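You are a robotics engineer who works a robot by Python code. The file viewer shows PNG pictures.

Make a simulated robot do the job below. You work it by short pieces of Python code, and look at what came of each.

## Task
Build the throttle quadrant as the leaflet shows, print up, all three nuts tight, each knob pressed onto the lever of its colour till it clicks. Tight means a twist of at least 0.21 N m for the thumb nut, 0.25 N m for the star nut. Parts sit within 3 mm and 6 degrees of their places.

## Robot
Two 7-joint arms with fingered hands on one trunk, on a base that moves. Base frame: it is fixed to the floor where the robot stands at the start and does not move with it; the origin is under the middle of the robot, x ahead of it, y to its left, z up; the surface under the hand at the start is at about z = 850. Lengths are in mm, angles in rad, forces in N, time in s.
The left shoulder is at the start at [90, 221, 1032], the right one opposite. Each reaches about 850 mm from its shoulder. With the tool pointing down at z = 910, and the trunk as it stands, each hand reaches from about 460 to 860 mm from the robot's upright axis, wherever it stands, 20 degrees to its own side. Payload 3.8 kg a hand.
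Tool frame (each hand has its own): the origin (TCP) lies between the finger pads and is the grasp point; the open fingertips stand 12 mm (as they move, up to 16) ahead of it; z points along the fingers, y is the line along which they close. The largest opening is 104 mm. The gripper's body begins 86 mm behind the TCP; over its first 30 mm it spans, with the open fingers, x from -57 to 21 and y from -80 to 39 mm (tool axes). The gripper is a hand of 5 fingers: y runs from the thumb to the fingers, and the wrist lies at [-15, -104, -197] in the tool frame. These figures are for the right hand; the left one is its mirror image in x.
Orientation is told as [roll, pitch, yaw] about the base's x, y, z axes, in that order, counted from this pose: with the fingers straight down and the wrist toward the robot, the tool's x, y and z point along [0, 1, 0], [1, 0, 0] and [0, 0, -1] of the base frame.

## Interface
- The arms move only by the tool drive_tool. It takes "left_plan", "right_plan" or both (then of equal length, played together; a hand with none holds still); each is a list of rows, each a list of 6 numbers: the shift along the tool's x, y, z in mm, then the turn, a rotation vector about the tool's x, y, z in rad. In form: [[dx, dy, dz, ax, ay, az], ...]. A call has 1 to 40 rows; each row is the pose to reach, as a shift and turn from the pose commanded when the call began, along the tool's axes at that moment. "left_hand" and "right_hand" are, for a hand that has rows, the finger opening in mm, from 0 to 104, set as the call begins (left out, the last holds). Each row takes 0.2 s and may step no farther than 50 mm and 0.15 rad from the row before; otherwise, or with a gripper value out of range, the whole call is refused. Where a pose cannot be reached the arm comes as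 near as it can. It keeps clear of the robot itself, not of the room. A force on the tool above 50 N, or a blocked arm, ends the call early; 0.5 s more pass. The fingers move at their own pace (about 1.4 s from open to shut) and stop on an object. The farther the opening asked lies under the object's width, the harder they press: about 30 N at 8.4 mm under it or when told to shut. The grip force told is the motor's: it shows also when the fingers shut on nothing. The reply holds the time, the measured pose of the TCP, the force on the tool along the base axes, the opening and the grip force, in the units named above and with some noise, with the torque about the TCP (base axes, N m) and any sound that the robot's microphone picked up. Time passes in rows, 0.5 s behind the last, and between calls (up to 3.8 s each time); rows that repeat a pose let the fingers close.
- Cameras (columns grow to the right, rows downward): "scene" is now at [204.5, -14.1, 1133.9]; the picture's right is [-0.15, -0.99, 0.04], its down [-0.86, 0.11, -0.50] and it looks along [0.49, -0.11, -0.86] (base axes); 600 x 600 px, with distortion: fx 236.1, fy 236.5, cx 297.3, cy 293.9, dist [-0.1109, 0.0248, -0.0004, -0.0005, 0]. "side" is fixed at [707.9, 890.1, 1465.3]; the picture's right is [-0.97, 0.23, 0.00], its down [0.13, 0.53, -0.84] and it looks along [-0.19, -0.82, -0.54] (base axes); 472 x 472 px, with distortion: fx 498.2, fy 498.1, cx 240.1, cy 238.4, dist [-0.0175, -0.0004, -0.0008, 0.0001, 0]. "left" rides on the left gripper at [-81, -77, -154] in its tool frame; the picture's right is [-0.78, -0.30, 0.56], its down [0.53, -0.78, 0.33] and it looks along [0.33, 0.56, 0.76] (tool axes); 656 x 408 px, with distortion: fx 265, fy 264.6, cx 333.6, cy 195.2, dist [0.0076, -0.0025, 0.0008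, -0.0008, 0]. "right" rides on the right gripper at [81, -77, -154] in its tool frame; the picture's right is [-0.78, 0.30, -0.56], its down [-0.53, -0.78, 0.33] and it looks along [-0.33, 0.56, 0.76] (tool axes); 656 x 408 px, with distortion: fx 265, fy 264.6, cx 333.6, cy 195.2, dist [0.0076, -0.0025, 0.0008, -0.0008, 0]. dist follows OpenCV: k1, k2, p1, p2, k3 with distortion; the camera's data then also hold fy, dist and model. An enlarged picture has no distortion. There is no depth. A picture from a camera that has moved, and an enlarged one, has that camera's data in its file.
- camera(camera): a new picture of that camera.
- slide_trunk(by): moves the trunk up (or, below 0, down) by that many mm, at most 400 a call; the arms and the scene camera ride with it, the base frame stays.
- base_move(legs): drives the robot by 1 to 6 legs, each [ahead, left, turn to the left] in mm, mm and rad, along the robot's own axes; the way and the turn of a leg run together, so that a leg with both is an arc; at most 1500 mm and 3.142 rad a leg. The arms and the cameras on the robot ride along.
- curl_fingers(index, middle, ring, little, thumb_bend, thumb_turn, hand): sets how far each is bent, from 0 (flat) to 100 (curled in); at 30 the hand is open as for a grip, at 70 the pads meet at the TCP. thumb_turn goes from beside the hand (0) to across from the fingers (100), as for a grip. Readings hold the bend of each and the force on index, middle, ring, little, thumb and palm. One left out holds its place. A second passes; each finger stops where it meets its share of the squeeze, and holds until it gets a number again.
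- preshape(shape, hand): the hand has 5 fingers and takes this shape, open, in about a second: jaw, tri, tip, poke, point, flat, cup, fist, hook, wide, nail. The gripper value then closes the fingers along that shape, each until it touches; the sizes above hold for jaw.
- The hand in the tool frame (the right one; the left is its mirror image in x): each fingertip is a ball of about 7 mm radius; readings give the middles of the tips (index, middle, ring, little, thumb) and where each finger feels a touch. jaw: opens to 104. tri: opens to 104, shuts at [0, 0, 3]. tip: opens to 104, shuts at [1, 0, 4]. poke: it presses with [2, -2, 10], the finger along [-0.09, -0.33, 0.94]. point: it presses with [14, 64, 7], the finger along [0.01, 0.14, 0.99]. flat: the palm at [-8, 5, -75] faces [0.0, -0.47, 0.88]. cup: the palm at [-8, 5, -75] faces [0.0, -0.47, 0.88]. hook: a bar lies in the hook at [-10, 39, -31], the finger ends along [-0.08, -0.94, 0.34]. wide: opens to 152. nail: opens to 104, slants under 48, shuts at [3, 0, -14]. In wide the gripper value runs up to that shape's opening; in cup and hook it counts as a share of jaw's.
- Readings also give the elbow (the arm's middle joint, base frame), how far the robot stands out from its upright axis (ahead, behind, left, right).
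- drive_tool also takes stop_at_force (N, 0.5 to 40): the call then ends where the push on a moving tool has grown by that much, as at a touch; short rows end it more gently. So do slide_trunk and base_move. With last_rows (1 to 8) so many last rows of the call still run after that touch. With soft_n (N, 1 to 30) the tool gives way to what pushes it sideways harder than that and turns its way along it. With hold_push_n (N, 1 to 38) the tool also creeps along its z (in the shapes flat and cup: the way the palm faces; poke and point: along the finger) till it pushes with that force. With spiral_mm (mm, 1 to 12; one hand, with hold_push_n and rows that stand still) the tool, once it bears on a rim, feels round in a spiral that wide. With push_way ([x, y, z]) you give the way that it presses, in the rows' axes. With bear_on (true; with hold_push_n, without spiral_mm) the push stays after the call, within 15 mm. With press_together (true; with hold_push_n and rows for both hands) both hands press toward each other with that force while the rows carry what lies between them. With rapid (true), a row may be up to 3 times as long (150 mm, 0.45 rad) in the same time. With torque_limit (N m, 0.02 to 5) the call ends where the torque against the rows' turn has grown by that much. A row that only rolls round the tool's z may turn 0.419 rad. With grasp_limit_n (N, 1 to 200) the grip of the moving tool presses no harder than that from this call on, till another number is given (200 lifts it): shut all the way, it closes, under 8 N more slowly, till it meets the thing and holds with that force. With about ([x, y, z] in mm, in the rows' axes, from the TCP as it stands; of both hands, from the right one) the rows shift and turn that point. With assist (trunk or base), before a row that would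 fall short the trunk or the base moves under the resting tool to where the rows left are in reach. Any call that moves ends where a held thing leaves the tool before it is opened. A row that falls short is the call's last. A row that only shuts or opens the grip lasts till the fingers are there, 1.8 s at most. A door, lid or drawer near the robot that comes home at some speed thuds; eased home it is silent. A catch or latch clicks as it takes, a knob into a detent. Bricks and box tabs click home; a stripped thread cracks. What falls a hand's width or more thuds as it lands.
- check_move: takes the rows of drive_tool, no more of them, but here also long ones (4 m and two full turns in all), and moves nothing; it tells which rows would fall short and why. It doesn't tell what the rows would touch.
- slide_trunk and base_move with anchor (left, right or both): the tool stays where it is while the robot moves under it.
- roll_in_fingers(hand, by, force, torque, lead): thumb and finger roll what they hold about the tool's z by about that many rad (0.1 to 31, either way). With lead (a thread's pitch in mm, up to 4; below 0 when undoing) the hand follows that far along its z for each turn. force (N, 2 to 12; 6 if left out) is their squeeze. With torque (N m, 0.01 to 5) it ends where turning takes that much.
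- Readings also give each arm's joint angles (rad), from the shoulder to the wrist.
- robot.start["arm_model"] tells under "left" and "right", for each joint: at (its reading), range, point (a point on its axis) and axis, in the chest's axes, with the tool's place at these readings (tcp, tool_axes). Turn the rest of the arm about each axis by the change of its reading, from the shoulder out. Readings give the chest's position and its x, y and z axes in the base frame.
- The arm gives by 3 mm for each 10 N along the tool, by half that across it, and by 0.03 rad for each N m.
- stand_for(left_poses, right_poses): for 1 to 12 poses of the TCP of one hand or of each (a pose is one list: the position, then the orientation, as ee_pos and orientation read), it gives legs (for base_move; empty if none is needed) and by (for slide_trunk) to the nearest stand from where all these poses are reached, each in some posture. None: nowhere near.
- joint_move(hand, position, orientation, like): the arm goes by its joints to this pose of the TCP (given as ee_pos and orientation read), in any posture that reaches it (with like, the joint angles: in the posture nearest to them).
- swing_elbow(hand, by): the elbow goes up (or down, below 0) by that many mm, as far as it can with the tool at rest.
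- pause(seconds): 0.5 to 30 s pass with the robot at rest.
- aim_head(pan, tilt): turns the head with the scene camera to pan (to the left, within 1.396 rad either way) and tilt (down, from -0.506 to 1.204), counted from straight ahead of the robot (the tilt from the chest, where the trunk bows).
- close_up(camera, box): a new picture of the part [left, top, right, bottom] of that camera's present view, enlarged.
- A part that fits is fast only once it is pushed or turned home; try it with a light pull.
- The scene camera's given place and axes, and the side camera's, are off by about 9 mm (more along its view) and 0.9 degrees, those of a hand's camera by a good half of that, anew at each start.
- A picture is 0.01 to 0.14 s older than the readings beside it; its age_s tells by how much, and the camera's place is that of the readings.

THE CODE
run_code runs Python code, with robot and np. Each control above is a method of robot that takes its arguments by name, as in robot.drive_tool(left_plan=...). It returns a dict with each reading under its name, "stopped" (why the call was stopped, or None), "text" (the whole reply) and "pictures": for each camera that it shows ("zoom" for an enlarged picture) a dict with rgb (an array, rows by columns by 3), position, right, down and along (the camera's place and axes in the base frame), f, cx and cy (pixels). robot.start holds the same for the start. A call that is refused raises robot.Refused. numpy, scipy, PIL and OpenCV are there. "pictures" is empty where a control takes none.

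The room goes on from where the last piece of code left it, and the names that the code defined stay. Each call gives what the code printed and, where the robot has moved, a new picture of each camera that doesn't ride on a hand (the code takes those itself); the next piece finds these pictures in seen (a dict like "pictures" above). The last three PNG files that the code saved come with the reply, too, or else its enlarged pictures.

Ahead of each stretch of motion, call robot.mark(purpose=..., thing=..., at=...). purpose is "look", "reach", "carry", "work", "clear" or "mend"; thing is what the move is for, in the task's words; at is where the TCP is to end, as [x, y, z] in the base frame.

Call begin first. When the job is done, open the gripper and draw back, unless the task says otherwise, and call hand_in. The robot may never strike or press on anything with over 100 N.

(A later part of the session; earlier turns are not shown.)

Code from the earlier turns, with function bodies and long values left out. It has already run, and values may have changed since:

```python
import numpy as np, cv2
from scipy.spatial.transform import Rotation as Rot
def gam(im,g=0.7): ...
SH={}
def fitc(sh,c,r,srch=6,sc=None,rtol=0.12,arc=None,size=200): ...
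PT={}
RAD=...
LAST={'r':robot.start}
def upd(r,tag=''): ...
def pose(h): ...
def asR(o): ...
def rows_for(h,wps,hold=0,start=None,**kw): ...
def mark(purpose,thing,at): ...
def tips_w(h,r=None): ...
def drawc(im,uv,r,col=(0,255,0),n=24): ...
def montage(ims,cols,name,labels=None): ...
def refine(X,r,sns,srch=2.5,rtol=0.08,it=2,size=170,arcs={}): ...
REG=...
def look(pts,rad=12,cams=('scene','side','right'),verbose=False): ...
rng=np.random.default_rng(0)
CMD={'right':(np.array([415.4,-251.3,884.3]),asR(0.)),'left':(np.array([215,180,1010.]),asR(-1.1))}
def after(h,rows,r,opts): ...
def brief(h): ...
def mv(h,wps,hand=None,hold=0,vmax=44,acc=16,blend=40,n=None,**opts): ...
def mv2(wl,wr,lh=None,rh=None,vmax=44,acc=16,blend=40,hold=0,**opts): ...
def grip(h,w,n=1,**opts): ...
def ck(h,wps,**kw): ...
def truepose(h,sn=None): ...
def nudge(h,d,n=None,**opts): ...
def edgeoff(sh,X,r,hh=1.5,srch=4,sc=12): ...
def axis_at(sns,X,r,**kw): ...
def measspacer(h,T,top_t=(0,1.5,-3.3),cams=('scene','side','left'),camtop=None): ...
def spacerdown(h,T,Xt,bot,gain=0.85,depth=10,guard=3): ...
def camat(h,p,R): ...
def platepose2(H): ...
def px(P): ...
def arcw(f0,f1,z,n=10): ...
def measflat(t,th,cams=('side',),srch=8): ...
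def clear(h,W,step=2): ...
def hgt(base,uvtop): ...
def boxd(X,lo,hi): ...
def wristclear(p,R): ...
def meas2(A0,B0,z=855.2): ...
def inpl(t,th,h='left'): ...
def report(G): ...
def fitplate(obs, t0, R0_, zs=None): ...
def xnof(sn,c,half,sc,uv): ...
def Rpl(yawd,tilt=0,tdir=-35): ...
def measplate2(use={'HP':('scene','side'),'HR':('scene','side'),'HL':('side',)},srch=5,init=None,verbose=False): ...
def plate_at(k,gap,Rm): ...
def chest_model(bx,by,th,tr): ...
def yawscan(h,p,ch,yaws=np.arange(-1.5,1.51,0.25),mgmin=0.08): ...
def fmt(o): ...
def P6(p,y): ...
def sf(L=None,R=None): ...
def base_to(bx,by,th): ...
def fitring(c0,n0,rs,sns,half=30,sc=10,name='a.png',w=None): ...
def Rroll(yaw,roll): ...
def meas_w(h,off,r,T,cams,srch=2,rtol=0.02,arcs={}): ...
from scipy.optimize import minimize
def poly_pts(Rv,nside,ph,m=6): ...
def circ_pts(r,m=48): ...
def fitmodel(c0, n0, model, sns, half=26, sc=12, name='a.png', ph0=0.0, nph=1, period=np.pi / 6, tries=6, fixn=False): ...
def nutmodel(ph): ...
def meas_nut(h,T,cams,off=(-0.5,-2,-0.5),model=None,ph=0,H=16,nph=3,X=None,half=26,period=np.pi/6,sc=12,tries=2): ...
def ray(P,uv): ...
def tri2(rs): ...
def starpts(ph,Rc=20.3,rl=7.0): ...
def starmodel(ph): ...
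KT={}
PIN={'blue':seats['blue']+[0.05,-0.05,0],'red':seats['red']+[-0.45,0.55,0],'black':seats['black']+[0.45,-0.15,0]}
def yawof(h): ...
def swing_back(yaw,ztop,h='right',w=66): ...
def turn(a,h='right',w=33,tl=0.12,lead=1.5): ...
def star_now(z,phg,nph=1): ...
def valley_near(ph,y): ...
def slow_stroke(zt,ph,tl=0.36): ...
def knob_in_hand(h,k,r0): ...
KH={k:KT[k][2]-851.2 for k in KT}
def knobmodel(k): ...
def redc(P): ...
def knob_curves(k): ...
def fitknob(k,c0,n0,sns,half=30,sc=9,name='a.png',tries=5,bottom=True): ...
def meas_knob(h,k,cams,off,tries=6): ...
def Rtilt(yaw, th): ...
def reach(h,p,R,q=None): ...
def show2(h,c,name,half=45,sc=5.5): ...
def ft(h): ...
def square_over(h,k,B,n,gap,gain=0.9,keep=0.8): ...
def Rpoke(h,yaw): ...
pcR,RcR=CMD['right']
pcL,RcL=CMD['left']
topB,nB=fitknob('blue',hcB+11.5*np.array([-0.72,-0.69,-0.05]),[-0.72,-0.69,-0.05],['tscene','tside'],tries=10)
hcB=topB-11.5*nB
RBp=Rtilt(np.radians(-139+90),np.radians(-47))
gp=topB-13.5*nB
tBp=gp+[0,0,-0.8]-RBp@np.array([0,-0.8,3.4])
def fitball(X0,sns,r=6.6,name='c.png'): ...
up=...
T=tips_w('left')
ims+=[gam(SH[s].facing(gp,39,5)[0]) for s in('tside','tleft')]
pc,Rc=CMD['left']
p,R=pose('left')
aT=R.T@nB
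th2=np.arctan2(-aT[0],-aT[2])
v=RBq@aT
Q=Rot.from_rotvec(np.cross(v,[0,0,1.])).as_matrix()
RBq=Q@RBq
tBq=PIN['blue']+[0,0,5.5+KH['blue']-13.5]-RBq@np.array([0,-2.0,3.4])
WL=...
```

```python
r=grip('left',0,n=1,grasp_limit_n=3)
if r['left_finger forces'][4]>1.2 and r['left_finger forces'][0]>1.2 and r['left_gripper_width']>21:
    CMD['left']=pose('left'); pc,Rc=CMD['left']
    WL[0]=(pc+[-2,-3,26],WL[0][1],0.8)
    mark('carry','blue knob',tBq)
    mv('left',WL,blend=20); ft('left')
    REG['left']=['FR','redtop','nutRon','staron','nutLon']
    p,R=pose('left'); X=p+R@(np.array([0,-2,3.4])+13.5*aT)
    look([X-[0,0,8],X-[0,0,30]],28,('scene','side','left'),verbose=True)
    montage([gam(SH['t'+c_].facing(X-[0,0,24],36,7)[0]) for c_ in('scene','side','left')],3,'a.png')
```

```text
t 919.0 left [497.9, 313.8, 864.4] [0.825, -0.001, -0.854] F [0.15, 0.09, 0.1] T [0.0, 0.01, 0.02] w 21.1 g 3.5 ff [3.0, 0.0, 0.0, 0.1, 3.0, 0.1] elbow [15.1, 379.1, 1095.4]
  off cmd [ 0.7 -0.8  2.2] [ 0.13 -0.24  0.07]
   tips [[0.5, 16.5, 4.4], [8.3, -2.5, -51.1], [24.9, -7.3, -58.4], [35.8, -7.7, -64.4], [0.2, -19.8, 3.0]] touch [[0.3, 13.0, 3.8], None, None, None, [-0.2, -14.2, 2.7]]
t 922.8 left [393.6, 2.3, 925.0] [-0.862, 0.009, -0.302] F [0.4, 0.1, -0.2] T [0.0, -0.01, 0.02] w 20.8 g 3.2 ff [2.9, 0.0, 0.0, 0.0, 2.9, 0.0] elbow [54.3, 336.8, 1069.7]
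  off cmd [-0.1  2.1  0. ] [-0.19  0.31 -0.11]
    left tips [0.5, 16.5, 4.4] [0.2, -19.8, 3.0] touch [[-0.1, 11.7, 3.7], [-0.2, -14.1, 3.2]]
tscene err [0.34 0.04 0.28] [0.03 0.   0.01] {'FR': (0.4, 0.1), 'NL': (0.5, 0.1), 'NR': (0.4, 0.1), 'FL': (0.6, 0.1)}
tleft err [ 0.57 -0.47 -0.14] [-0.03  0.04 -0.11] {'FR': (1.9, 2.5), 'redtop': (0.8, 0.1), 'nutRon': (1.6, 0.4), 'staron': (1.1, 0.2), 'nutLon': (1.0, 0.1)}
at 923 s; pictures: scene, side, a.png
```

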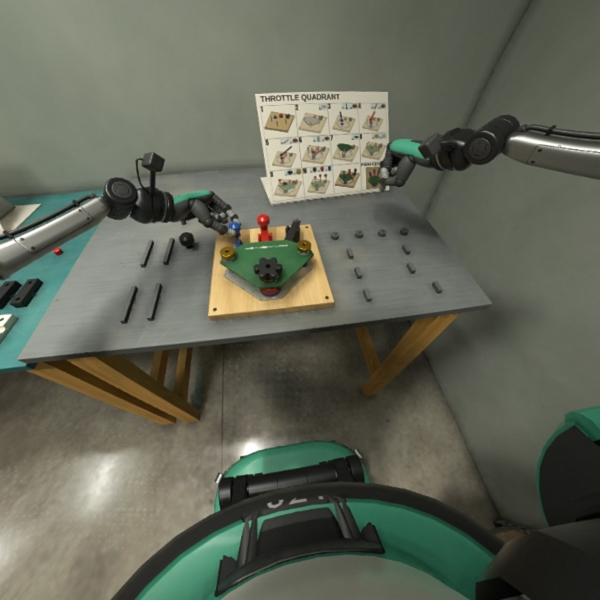

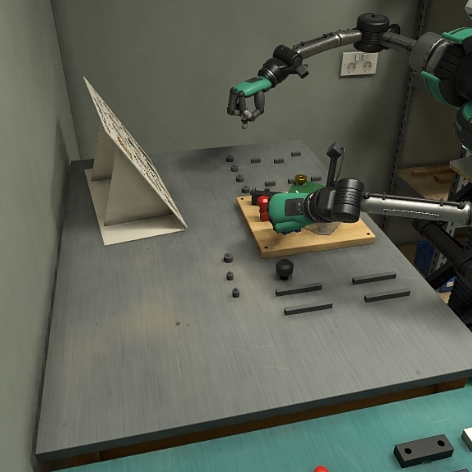

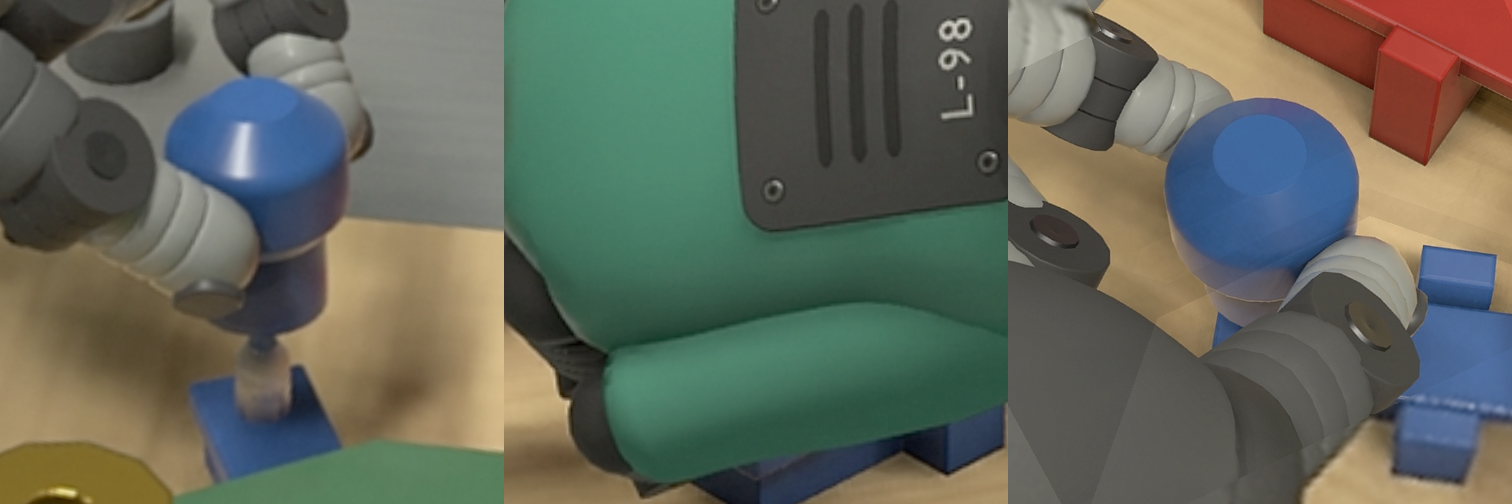

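```python
top,n=fitknob('blue',X,[0,0,1],['tscene','tleft'],tries=12); B=top-KH['blue']*n
print('bottom off pin',B-PIN['blue'],'top in tool',R.T@(top-p))
Xt,e,ims,ob=refine(top,6.0,['tscene','tleft'],srch=1.5,rtol=0.05,size=300); print('top circle',Xt,e)
c_=PIN['blue']; im,topx,_=SH['tscene'].facing(c_-[0,0,2],18,16); im=gam(im).copy()
for z,rr in ((0,2),(-2,4),(-12,4)):
    a=np.linspace(0,2*np.pi,16,endpoint=False)
    for u in topx(c_+np.c_[rr*np.cos(a),rr*np.sin(a),np.full(16,z)]): cv2.circle(im,(int(u[0]*16),int(u[1]*16)),20,(0,255,0),-1,cv2.LINE_AA,4)
montage([im]+ims,3,'b.png')
```

```text
blue top [391.21   0.43 938.09] bottom [390.33  -1.33 904.5 ] n [0.03 0.05 1.  ] tilt 3.4 dir 63 cost -0.469
bottom off pin [-0.64  0.35  7.4 ] top in tool [-11.55  -1.85  -6.61]
top circle [391.24   0.15 938.16] [0.26 0.26]
at 923 s; pictures: a.png, b.png
```

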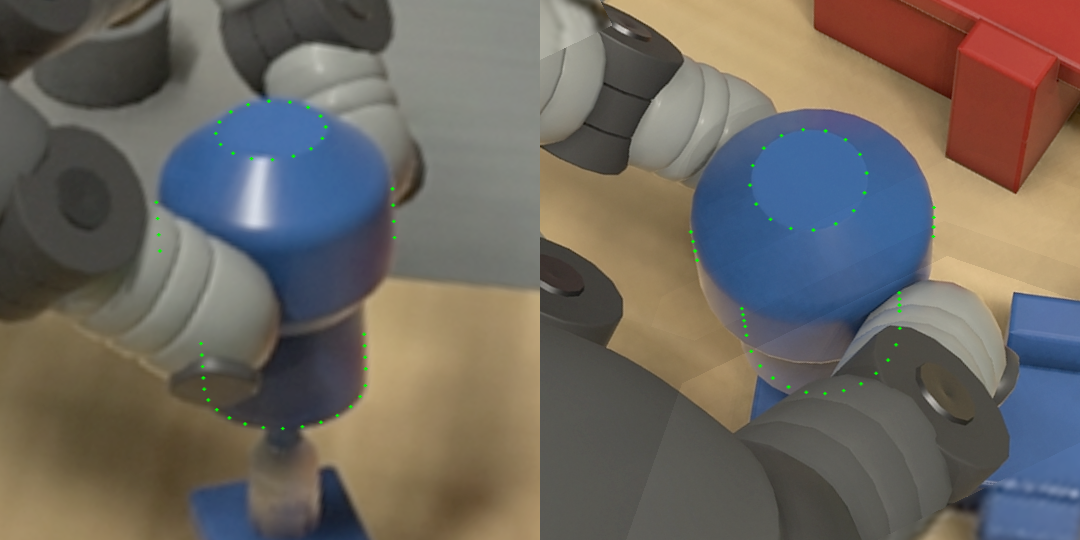

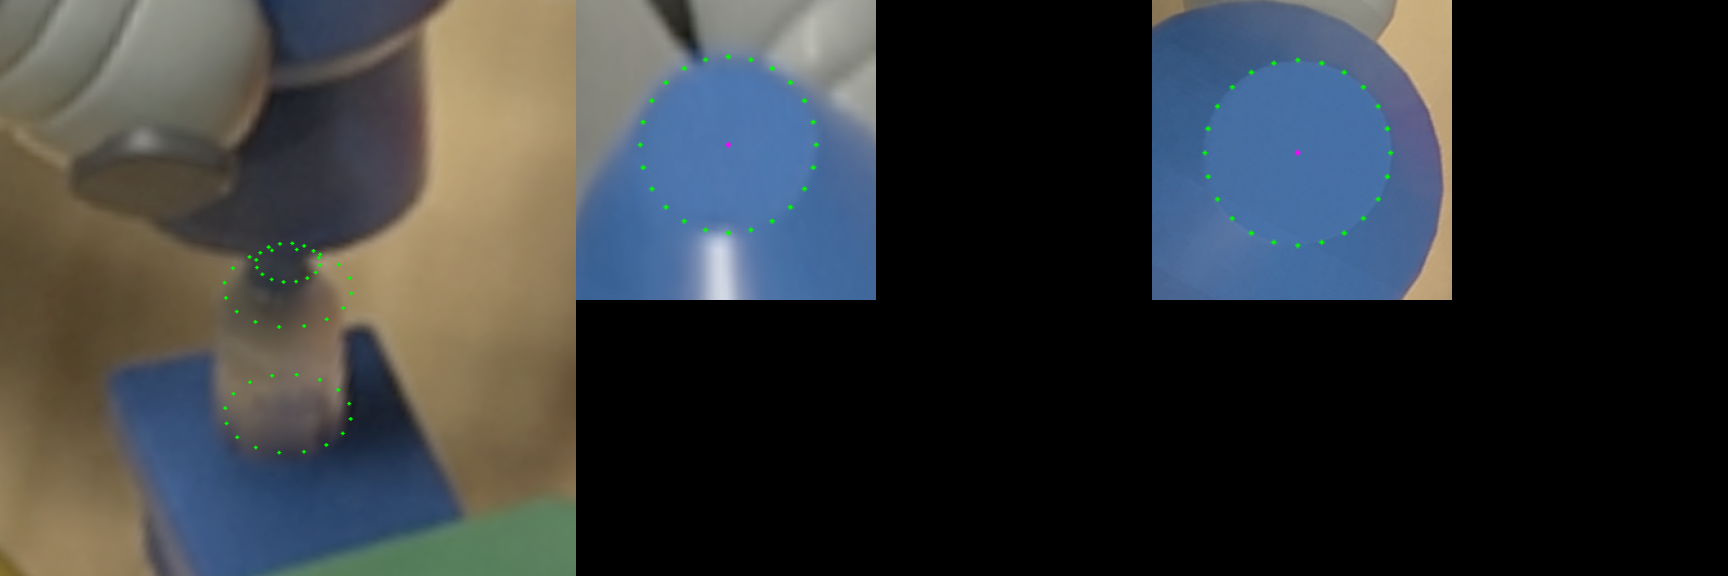

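```python
import inspect
print(top,n,B,PIN,KH,KT)
print(CMD['left'][0], pose('left')[0])
```

```text
[391.21   0.43 938.09] [0.03 0.05 1.  ] [390.33  -1.33 904.5 ] {'blue': array([390.97,  -1.69, 897.1 ]), 'red': array([421.89, -66.37, 907.1 ]), 'black': array([ 423.33, -146.79,  917.1 ])} {'blue': np.float64(33.6409047087692), 'red': np.float64(35.6457128790023), 'black': np.float64(38.86272245110138)} {'blue': array([216.33, 149.3 , 884.84]), 'red': array([ 529.34, -409.71,  886.85]), 'black': array([433.15, 130.55, 890.06])}
[393.65   0.18 924.96] [393.6   2.3 925. ]
at 923 s; pictures: none, as the robot has not moved
```

```python
PIN['blue']=np.array([390.9,-1.3,897.1])
square_over('left','blue',B,n,2.0)
top,n,B=meas_knob('left','blue',('scene','left'),(-11.55,-1.85,-6.6))
```

```text
t 924.9 left [393.0, -1.0, 922.3] [-0.809, -0.006, -0.3] F [-0.3, -0.2, 1.4] T [-0.01, -0.01, -0.02] w 20.8 g 2.9 ff [2.9, 0.1, 0.1, 0.0, 2.9, 0.0] elbow [52.5, 338.9, 1073.4]
  off cmd [-0.7 -0.7  2.5] [-0.25 -0.06 -0.  ]
blue top [390.31  -1.02 933.59] bottom [390.63  -0.72 899.95] n [-0.01 -0.01  1.  ] tilt 0.8 dir -137 cost -0.472
bottom off pin [-0.27  0.58  2.85] top off [-0.59  0.28 36.49] top in tool [-8.74 -2.5  -7.21]
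at 925 s; pictures: scene, side, a.png
```

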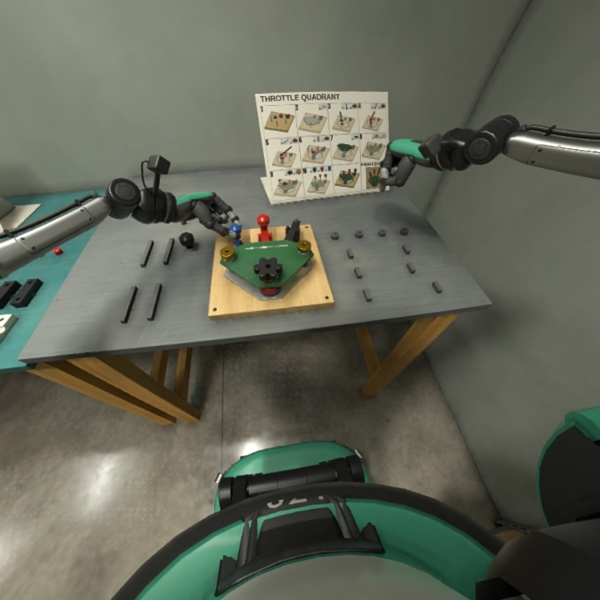

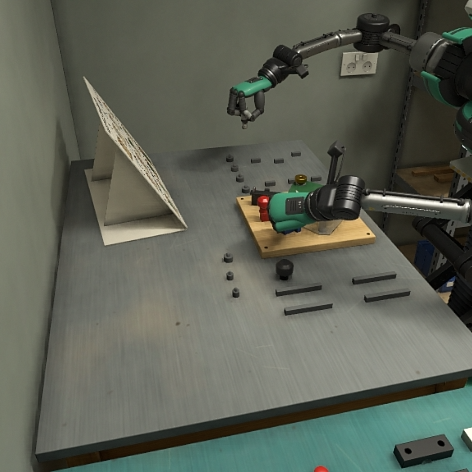

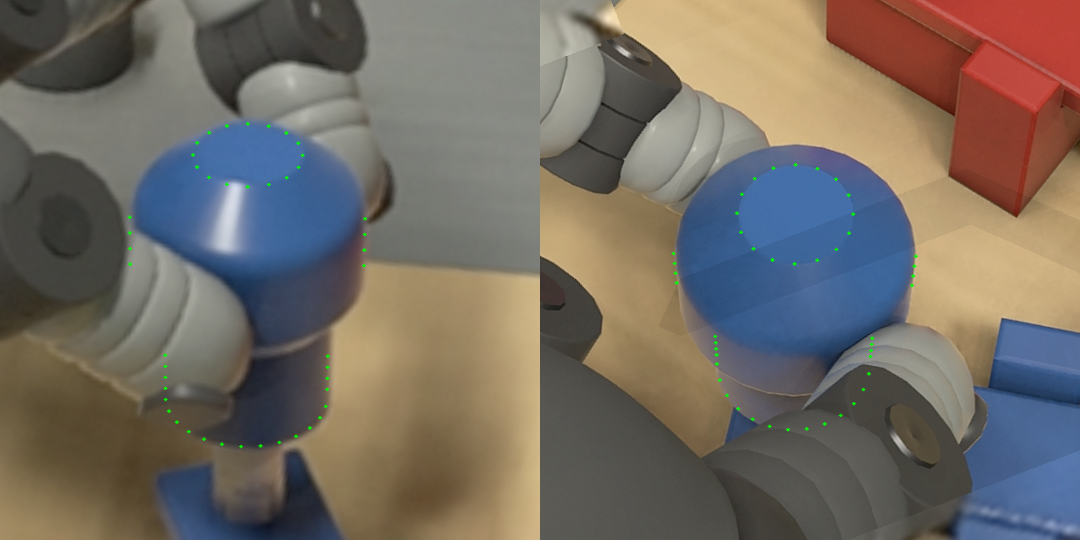

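```python
pc,Rc=CMD['left']
mv('left',[(pc+[0.3,-0.1,-10.5],Rc)],vmax=2.5,acc=3,stop_at_force=2.5)
top,n,B=meas_knob('left','blue',('scene','left'),(-8.74,-2.5,-7.21))
```

```text
t 926.6 left [394.6, 0.7, 914.7] [-0.809, -0.006, -0.3] F [1.6, 2.6, 1.3] T [-0.02, -0.01, 0.02] w 19.5 g 3.1 ff [0.1, 0.0, 0.0, 0.0, 0.1, 0.1] elbow [52.7, 339.8, 1076.5]
  STOPPED: stopped in row 6 (left hand): the force on the tool changed by as much as was asked; the commanded pose now lies on the row's line, as far along as the tool got
  > stopped in row 6 (left hand): the force on the tool changed by as much as was asked; the commanded pose now lies on the row's line, as far along as the tool got
  (cmd reset; off [0.6 1.1 5.4] )
blue top [396.6    2.19 928.29] bottom [395.08  -1.03 894.84] n [0.04 0.1  0.99] tilt 6.1 dir 65 cost -0.322
bottom off pin [ 4.18  0.27 -2.26] top off [ 5.7   3.49 31.19] top in tool [ -8.44   1.55 -10.83]
at 927 s; pictures: scene, side, a.png
```

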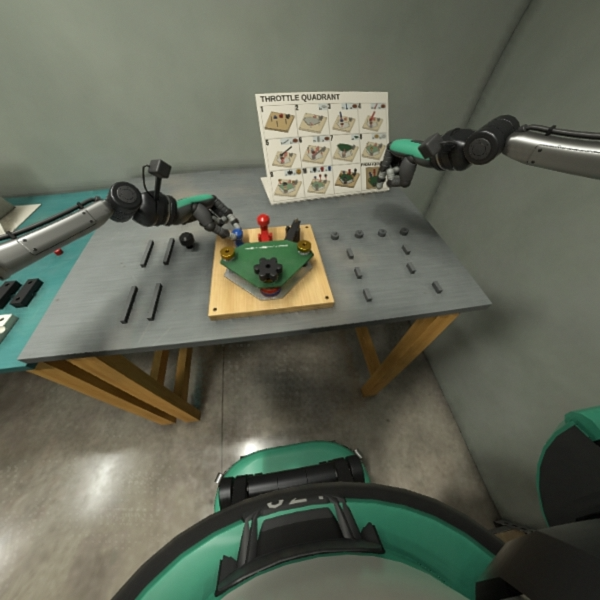

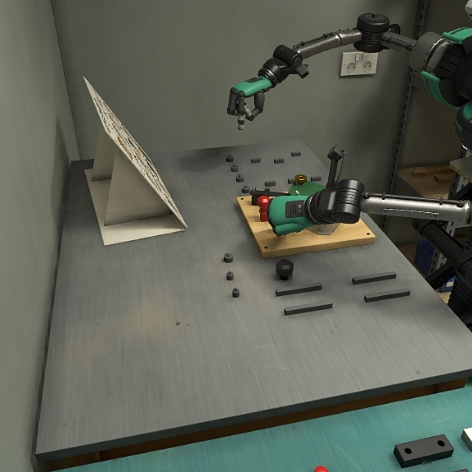

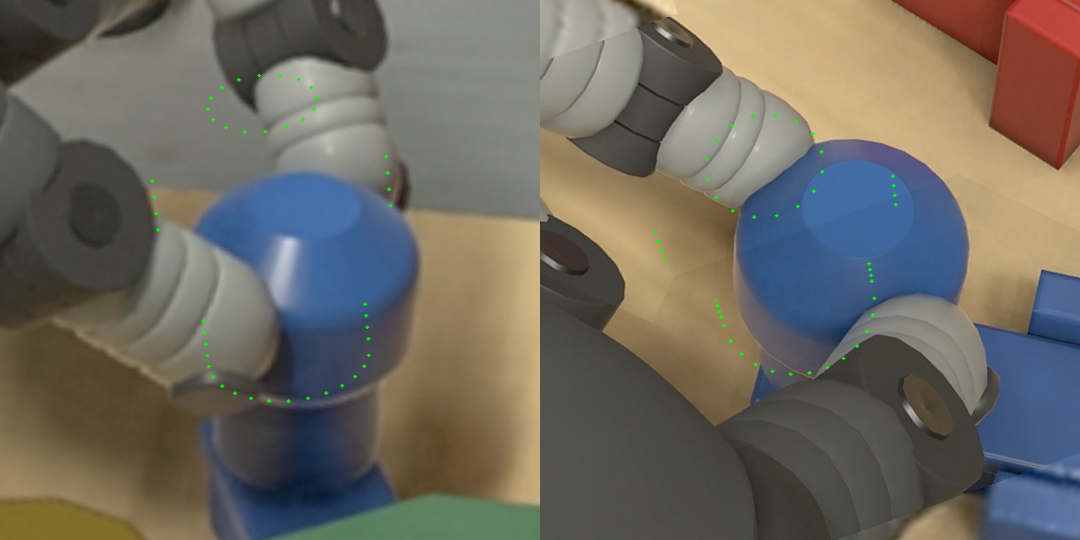

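```python
X=PIN['blue']+[0,0,KH['blue']-10]
look([X-[0,0,8],X-[0,0,30]],26,('scene','left'))
top,n=fitknob('blue',X,[0,0,1],['tscene','tleft'],tries=6); B=top-KH['blue']*n
print((B-PIN['blue']).round(2),(top-PIN['blue']).round(2)); print(tips_w('left').round(1))
```

```text
blue top [388.72  -3.38 920.56] bottom [390.09  -2.05 886.97] n [-0.04 -0.04  1.  ] tilt 3.3 dir -136 cost -0.442
[ -0.81  -0.75 -10.13] [-2.18 -2.08 23.46]
[[406.9  -7.2 912.9]
 [404.   42.8 944.6]
 [406.8  61.3 938.8]
 [409.3  72.8 933.8]
 [377.5   4.1 912.4]]
at 927 s; pictures: a.png
```

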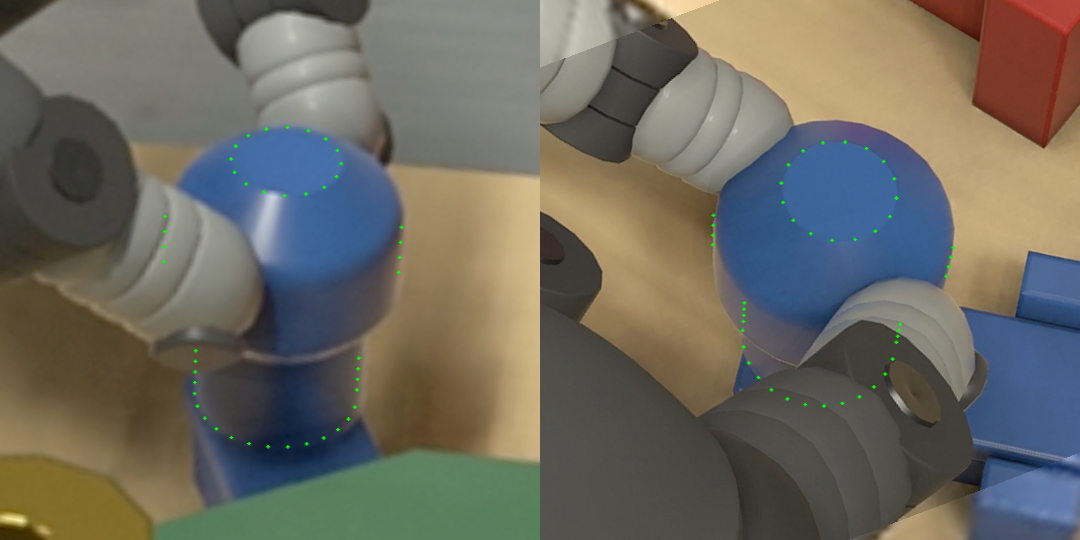

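```python
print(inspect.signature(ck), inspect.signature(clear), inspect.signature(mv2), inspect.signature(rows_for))
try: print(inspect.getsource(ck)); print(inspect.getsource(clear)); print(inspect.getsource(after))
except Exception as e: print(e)
print(LAST['r']['left_fingertips'], CMD['left'][0], pose('left')[0])
pc,Rc=CMD['left']
RB=asR(-0.85)
K=KT['black']
wps=[(pc+[0,12,35],Rc),(np.array([K[0],K[1],960.]),RB),(np.array([K[0],K[1],880.]),RB)]
print(ck('left',wps))
print(ck('left',wps+[(np.array([K[0],K[1],975.]),RB),(np.array([423,-147,975.]),RB),(np.array([423,-147,932.]),RB)]))
```

```text
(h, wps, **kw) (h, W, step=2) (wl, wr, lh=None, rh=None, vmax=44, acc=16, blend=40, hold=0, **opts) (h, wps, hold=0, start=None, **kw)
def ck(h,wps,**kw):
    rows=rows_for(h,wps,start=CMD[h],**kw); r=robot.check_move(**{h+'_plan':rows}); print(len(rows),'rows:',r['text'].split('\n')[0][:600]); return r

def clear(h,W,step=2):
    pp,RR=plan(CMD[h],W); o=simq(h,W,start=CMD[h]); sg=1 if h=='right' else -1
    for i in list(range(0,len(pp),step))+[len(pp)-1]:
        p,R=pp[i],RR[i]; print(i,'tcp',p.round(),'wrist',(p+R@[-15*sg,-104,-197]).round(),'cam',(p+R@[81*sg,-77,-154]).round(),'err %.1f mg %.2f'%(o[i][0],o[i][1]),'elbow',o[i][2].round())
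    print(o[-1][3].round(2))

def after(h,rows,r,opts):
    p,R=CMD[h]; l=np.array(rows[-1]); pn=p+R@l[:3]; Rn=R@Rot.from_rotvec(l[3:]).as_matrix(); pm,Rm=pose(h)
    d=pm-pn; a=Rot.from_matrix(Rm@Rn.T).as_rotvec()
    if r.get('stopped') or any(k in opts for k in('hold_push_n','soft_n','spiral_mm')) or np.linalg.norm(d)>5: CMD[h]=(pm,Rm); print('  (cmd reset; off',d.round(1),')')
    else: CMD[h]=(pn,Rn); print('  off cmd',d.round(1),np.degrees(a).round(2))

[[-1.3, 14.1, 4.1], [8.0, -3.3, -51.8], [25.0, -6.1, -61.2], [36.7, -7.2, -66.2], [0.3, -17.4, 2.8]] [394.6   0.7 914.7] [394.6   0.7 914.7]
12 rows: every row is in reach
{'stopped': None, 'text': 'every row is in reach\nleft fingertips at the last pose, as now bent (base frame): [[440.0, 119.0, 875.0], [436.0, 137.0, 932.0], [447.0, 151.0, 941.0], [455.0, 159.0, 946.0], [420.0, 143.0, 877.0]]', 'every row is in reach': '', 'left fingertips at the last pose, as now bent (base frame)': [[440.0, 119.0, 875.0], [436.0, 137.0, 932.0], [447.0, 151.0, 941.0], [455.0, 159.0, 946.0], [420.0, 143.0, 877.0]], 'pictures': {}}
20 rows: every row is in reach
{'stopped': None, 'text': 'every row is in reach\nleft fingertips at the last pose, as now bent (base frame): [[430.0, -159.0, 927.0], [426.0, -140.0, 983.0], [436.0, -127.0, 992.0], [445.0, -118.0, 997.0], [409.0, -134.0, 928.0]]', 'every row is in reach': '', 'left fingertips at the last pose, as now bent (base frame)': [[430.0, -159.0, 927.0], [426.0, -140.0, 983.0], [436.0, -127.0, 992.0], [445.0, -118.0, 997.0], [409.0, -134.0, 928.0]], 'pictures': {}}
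at 927 s; pictures: scene, side
```

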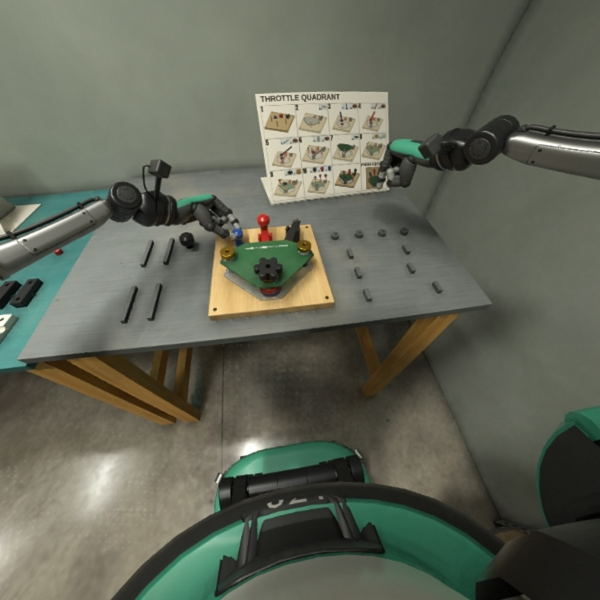

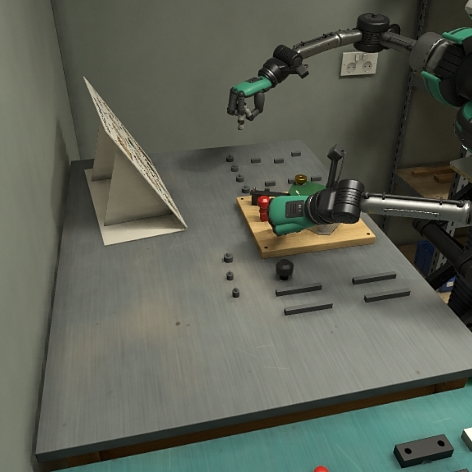

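```python
mark('reach','black knob',[K[0],K[1],880])
pc,Rc=CMD['left']
wps=[(pc+[0,14,36],Rc),(np.array([K[0]-8,K[1]-25,958.]),RB),(np.array([K[0],K[1],912.]),RB)]
rows=[[0.]*6]*1+rows_for('left',wps,start=CMD['left'],vmax=36,acc=8,blend=30)
r=upd(robot.drive_tool(left_plan=rows,left_hand=54.,stop_at_force=None) if False else robot.drive_tool(left_plan=rows,left_hand=54.),'to black'); brief('left'); after('left',rows,r,{})
print(r['left_fingertips'])
T=tips_w('left'); print(T.round(1))
look([K-[0,0,10],T[0],T[4]],22,('scene','side','left'))
ims=[]
for i in (0,4):
    X,im=fitball(T[i],['tscene','tside','tleft']); print(i,'real',X.round(2),'diff',(X-T[i]).round(2)); ims+=im
top,n=fitknob('black',K,[0,0,1],['tscene','tside','tleft'],tries=4)
montage(ims,'c.png',3) if False else None
import PIL.Image as I
I.fromarray(np.vstack([np.hstack(ims[:3]),np.hstack(ims[3:])])).save('c.png')
```

```text
t 931.3 left [433.1, 131.4, 913.3] [0.0, 0.001, -0.852] F [0.1, 1.1, -0.3] T [0.0, 0.02, 0.01] w 52.6 g 0.1 ff [0.1, 0.1, 0.0, 0.0, 0.0, 0.0] elbow [64.8, 333.4, 1113.5]
  off cmd [-0.   0.9  1.3] [ 0.04  0.04 -0.11]
[[-0.5, 34.2, 4.4], [9.6, -3.7, -46.6], [24.7, -7.4, -55.1], [35.8, -7.8, -61.5], [0.0, -35.2, 3.0]]
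[[455.2 105.3 908.9]
 [437.9 140.5 959.9]
 [446.9 153.2 968.4]
 [454.9 160.8 974.8]
 [409.9 157.9 910.3]]
tleft err [ 1.88 -0.58 -0.45] [-0.15  0.2  -0.03] {'redtop': (2.6, 0.1), 'nutLon': (3.1, 0.1)}
0 real [454.7  104.58 908.71] diff [-0.54 -0.76 -0.15]
4 real [410.35 159.69 912.5 ] diff [0.43 1.79 2.16]
black top [432.73 130.09 889.74] bottom [433.17 130.78 850.89] n [-0.01 -0.02  1.  ] tilt 1.2 dir -122 cost -0.855
at 931 s; pictures: scene, side, a.png, c.png
```

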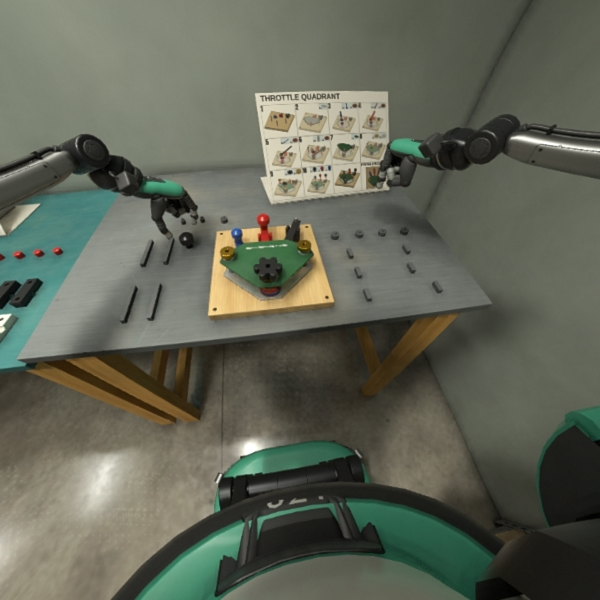

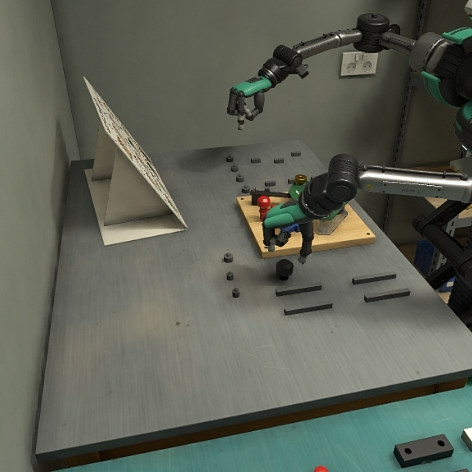

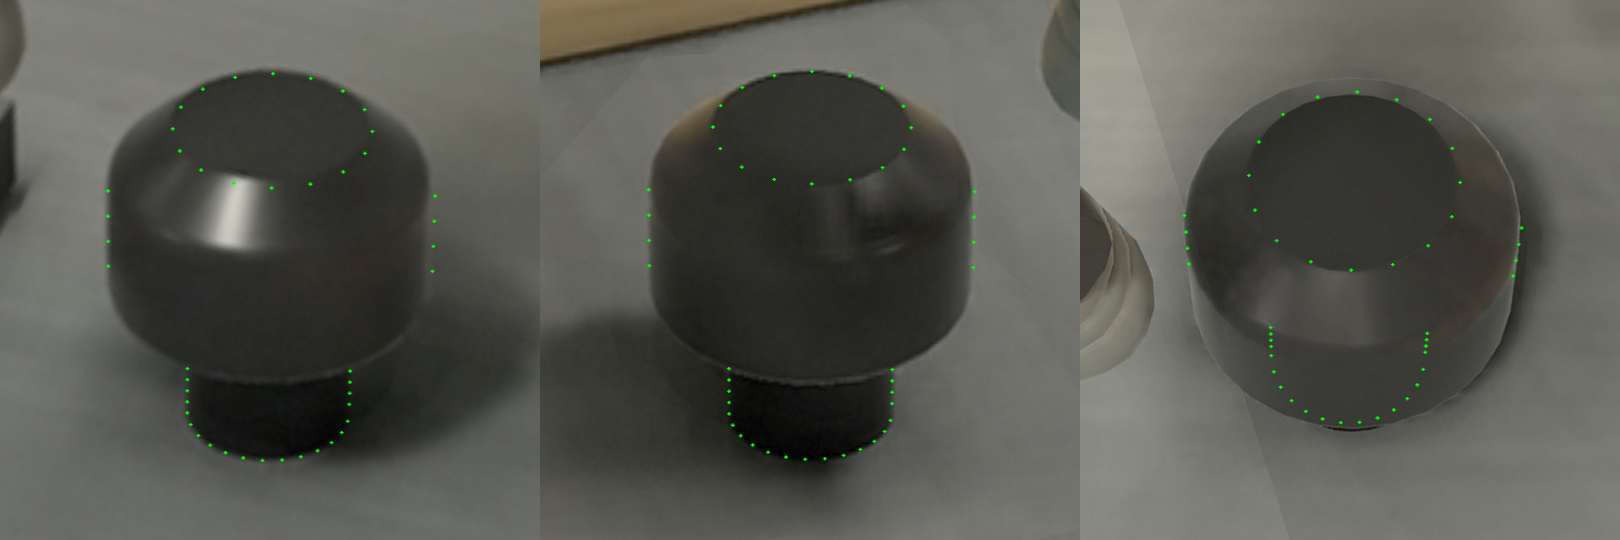

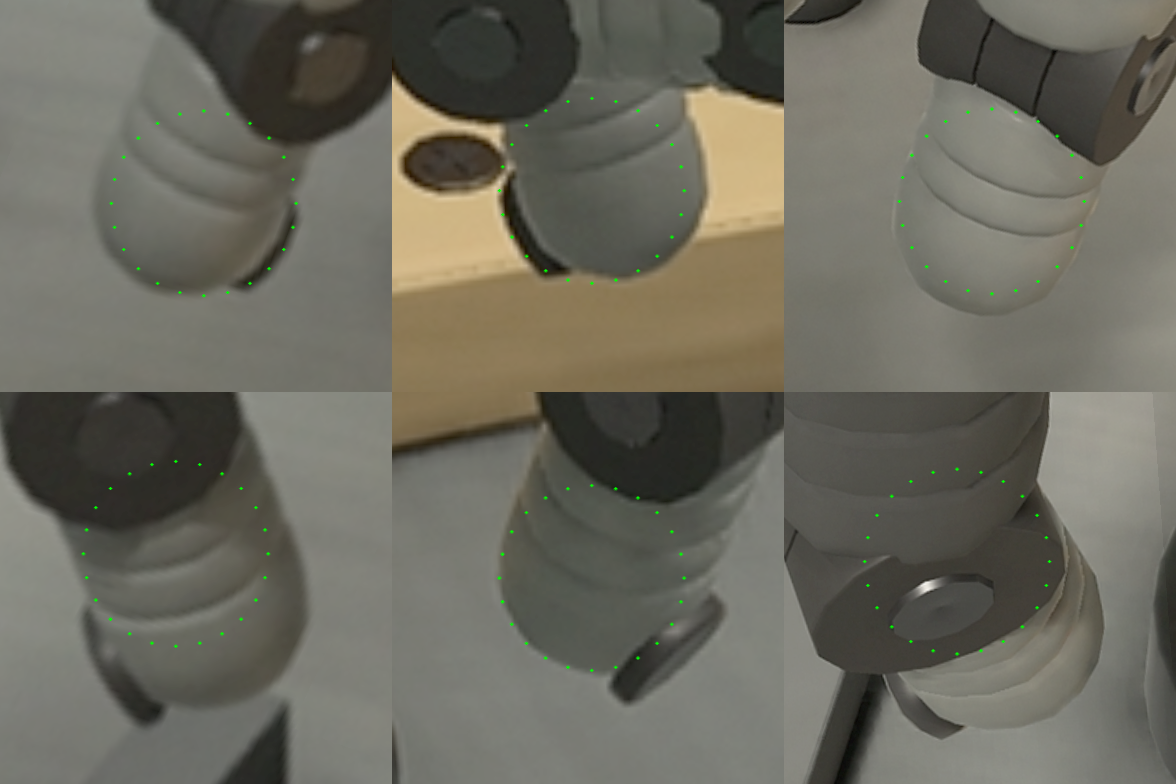

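```python
from scipy.optimize import least_squares
def tri_manual(X0,obs,half=14,sc=14):
    F={sn:SH[sn].facing(X0,half,sc)[1] for sn in obs}
    f=lambda X: np.concatenate([np.array(F[sn](X))-np.array(obs[sn]) for sn in obs])/sc
    o=least_squares(f,X0); return o.x,o.fun.round(2)
p,R=pose('left')
Xi,e=tri_manual(T[0],{'tscene':(188,203),'tside':(223,187),'tleft':(200,224)}); print(Xi.round(2),(R.T@(Xi-p)).round(2),e)
Xt,e=tri_manual(T[4],{'tscene':(216,225),'tside':(199,189),'tleft':(228,247)}); print(Xt.round(2),(R.T@(Xt-p)).round(2),e)
Xi2,e=tri_manual(T[0],{'tscene':(188,203),'tside':(223,187)}); print((R.T@(Xi2-p)).round(2),e)
Xt2,e=tri_manual(T[4],{'tscene':(216,225),'tside':(199,189)}); print((R.T@(Xt2-p)).round(2),e)
c=top-14*n; print('knob centre',c.round(2),(R.T@(c-p)).round(2))
top2,n2=fitknob('black',K,[0,0,1],['tscene','tside'],tries=4,name='b.png'); c2=top2-14*n2; print(c2.round(2),(R.T@(c2-p)).round(2))
```

```text
[453.02 105.35 909.1 ] [-2.16 32.73  4.17] [-0.17  0.38  0.16  0.04  0.09 -0.54]
[408.11 155.17 908.85] [ -3.16 -34.34   4.48] [ 0.24  0.67  0.41 -0.17 -0.14 -0.82]
[-1.97 32.9   3.96] [-0.09  0.08 -0.09 -0.08]
[ -2.33 -34.33   4.2 ] [ 0.02 -0.02  0.02  0.02]
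knob centre [432.89 130.34 875.74] [-0.86  0.7  37.56]
black top [433.21 130.45 889.86] bottom [433.09 130.78 850.99] n [ 0.   -0.01  1.  ] tilt 0.5 dir -70 cost -0.686
[433.17 130.57 875.86] [-0.5   0.71 37.44]
at 931 s; pictures: b.png
```

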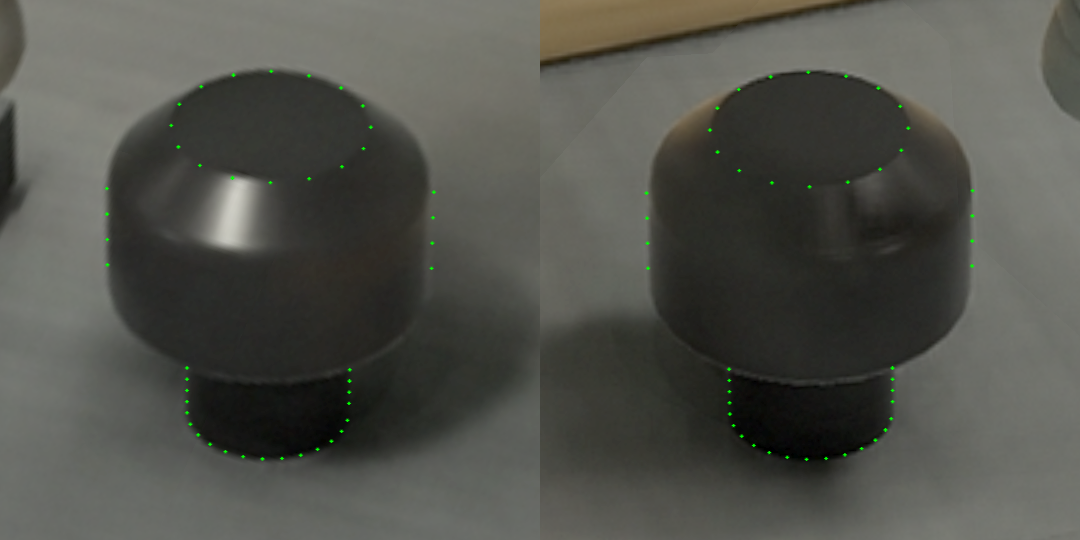

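```python
p,R=pose('left'); pc,Rc=CMD['left']
GOAL=p+R@np.array([1.9,2.0,33.8]); print(GOAL)
mv('left',[(GOAL-0.5*(p-pc),Rc)],hand=46,vmax=12,acc=6)
p,R=pose('left'); print('err in tool',(R.T@(p-GOAL)).round(2),LAST['r']['left_fingertips'])
T=tips_w('left')
look([K-[0,0,10],T[0],T[4]],22,('scene','side','left'))
ims=[]
for i in (0,4):
    for sn in ['tscene','tside','tleft']:
        im,topx,_=SH[sn].facing(T[i],14,14); im=gam(im).copy(); drawc(im,topx(T[i]+R@np.array([-1.9,0,0.3])),6.5*14); ims.append(im)
I.fromarray(np.vstack([np.hstack(ims[:3]),np.hstack(ims[3:])])).save('c.png')
top,n=fitknob('black',K,[0,0,1],['tscene','tside','tleft'],tries=3); print((R.T@(top-14*n-p)).round(2))
```

```text
[435.82 131.17 879.5 ]
t 932.8 left [434.4, 130.4, 877.9] [0.0, 0.002, -0.852] F [-0.3, 0.9, -0.8] T [-0.02, 0.03, 0.07] w 45.8 g 0.0 ff [0.1, 0.0, 0.0, 0.0, 0.0, 0.0] elbow [67.6, 327.1, 1099.4]
  off cmd [-1.4 -0.3 -0.9] [ 0.09  0.08 -0.11]
err in tool [-1.58 -0.35  1.6 ] [[0.8, 30.0, 4.5], [9.6, -3.7, -46.6], [24.7, -7.4, -55.1], [35.7, -7.3, -61.7], [-0.2, -30.7, 3.2]]
tleft not registered
black top [433.11 130.25 889.8 ] bottom [433.11 130.76 850.94] n [ 0.   -0.01  1.  ] tilt 0.7 dir -90 cost -0.818
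[-0.95 -0.87  2.1 ]
at 933 s; pictures: scene, side, c.png, a.png
```

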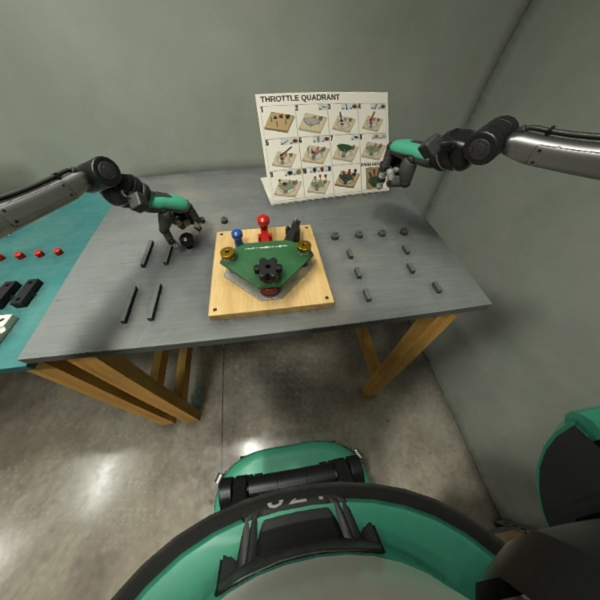

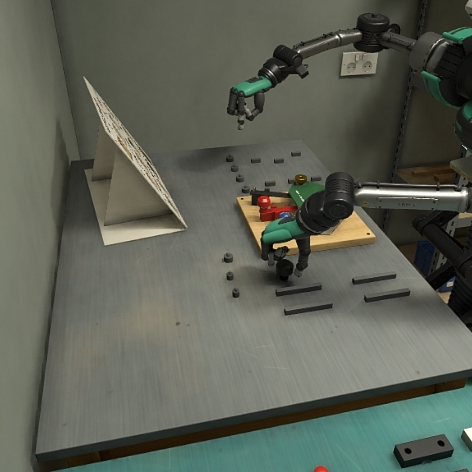

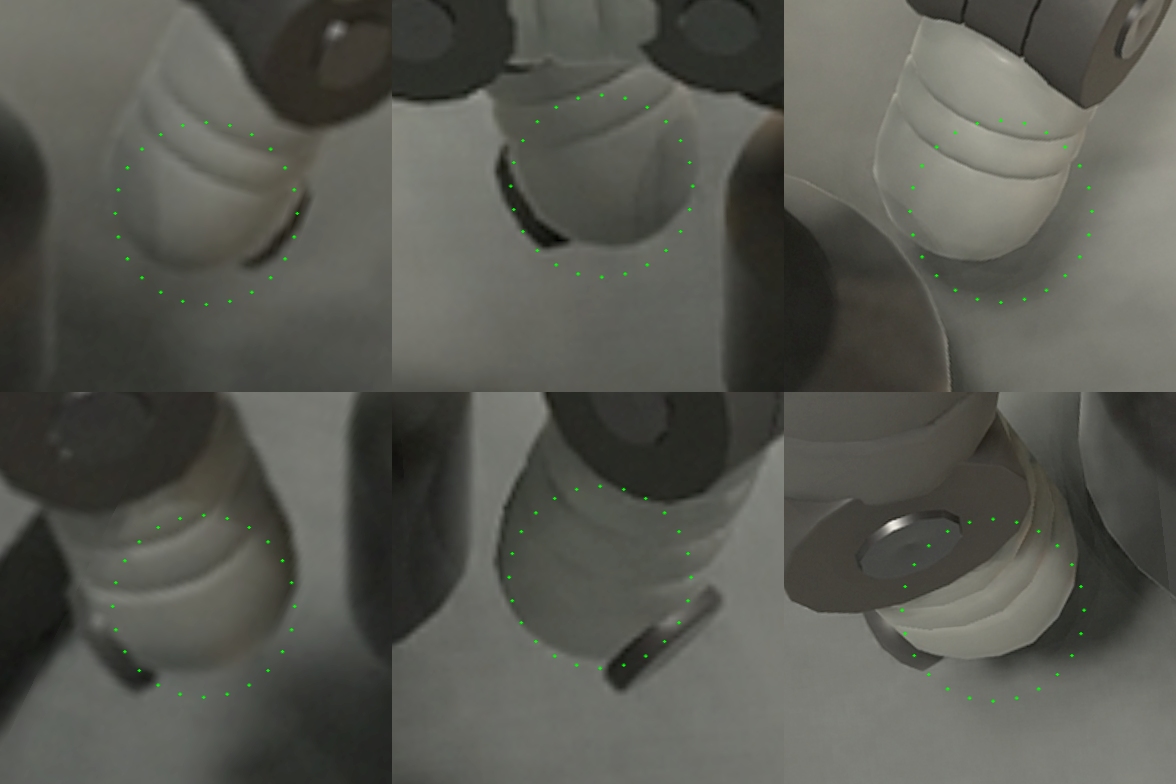

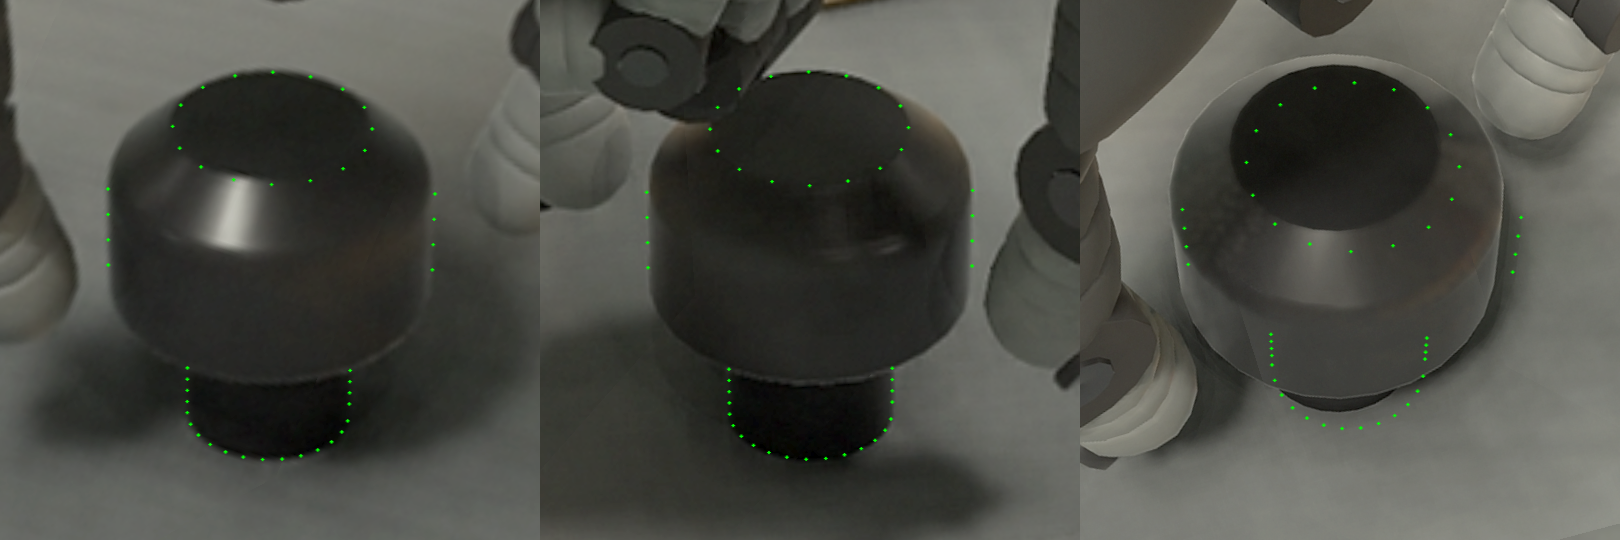

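```python
Xi,e=tri_manual(T[0],{'tscene':(201,179),'tside':(213,155)}); print(Xi.round(2),(R.T@(Xi-p)).round(2),e)
Xt,e=tri_manual(T[4],{'tscene':(206,185),'tside':(196,179)}); print(Xt.round(2),(R.T@(Xt-p)).round(2),e)
top2,n2=fitknob('black',K,[0,0,1],['tscene','tside'],tries=4,name='/tmp/b.jpg'); c2=top2-14*n2; print(c2.round(2),(R.T@(c2-p)).round(2))
# hand camera alone: rays through tip centres and knob top
for X0,uv in ((T[0],(182,169)),(T[4],(201,177))):
    F=SH['tleft'].facing(X0,14,14)[1]
    for z in (2.,3.):
        o=least_squares(lambda v: np.array(F(p+R@np.array([v[0],v[1],z])))-np.array(uv),[0,0]); print(z,o.x.round(2))
top3,n3=top2,n2
Y,rr,xn,v=fitc(SH['tleft'],top2+R@np.array([0,0,0]),11.,srch=4,rtol=0.05,size=300); print('top by hand cam',(R.T@(Y-p)).round(2),rr,(R.T@(top2-p)).round(2))
```

```text
[453.17 107.45 875.96] [-0.98 29.64  1.88] [-0.03  0.02 -0.02 -0.02]
[413.89 152.67 875.84] [ -0.77 -30.26   2.12] [-0.16  0.11 -0.16 -0.11]
black top [433.14 130.31 889.82] bottom [433.1  130.77 850.96] n [ 0.   -0.01  1.  ] tilt 0.7 dir -85 cost -0.672
[433.12 130.48 875.82] [-0.91 -0.89  2.08]
2.0 [ 1.77 29.68]
3.0 [ 2.3  30.35]
2.0 [  0.32 -29.96]
3.0 [  0.85 -29.66]
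top by hand cam [  2.    -0.37 -11.92] 10.869117647058824 [ -1.01  -0.79 -11.92]
at 933 s; pictures: none, as the robot has not moved
```

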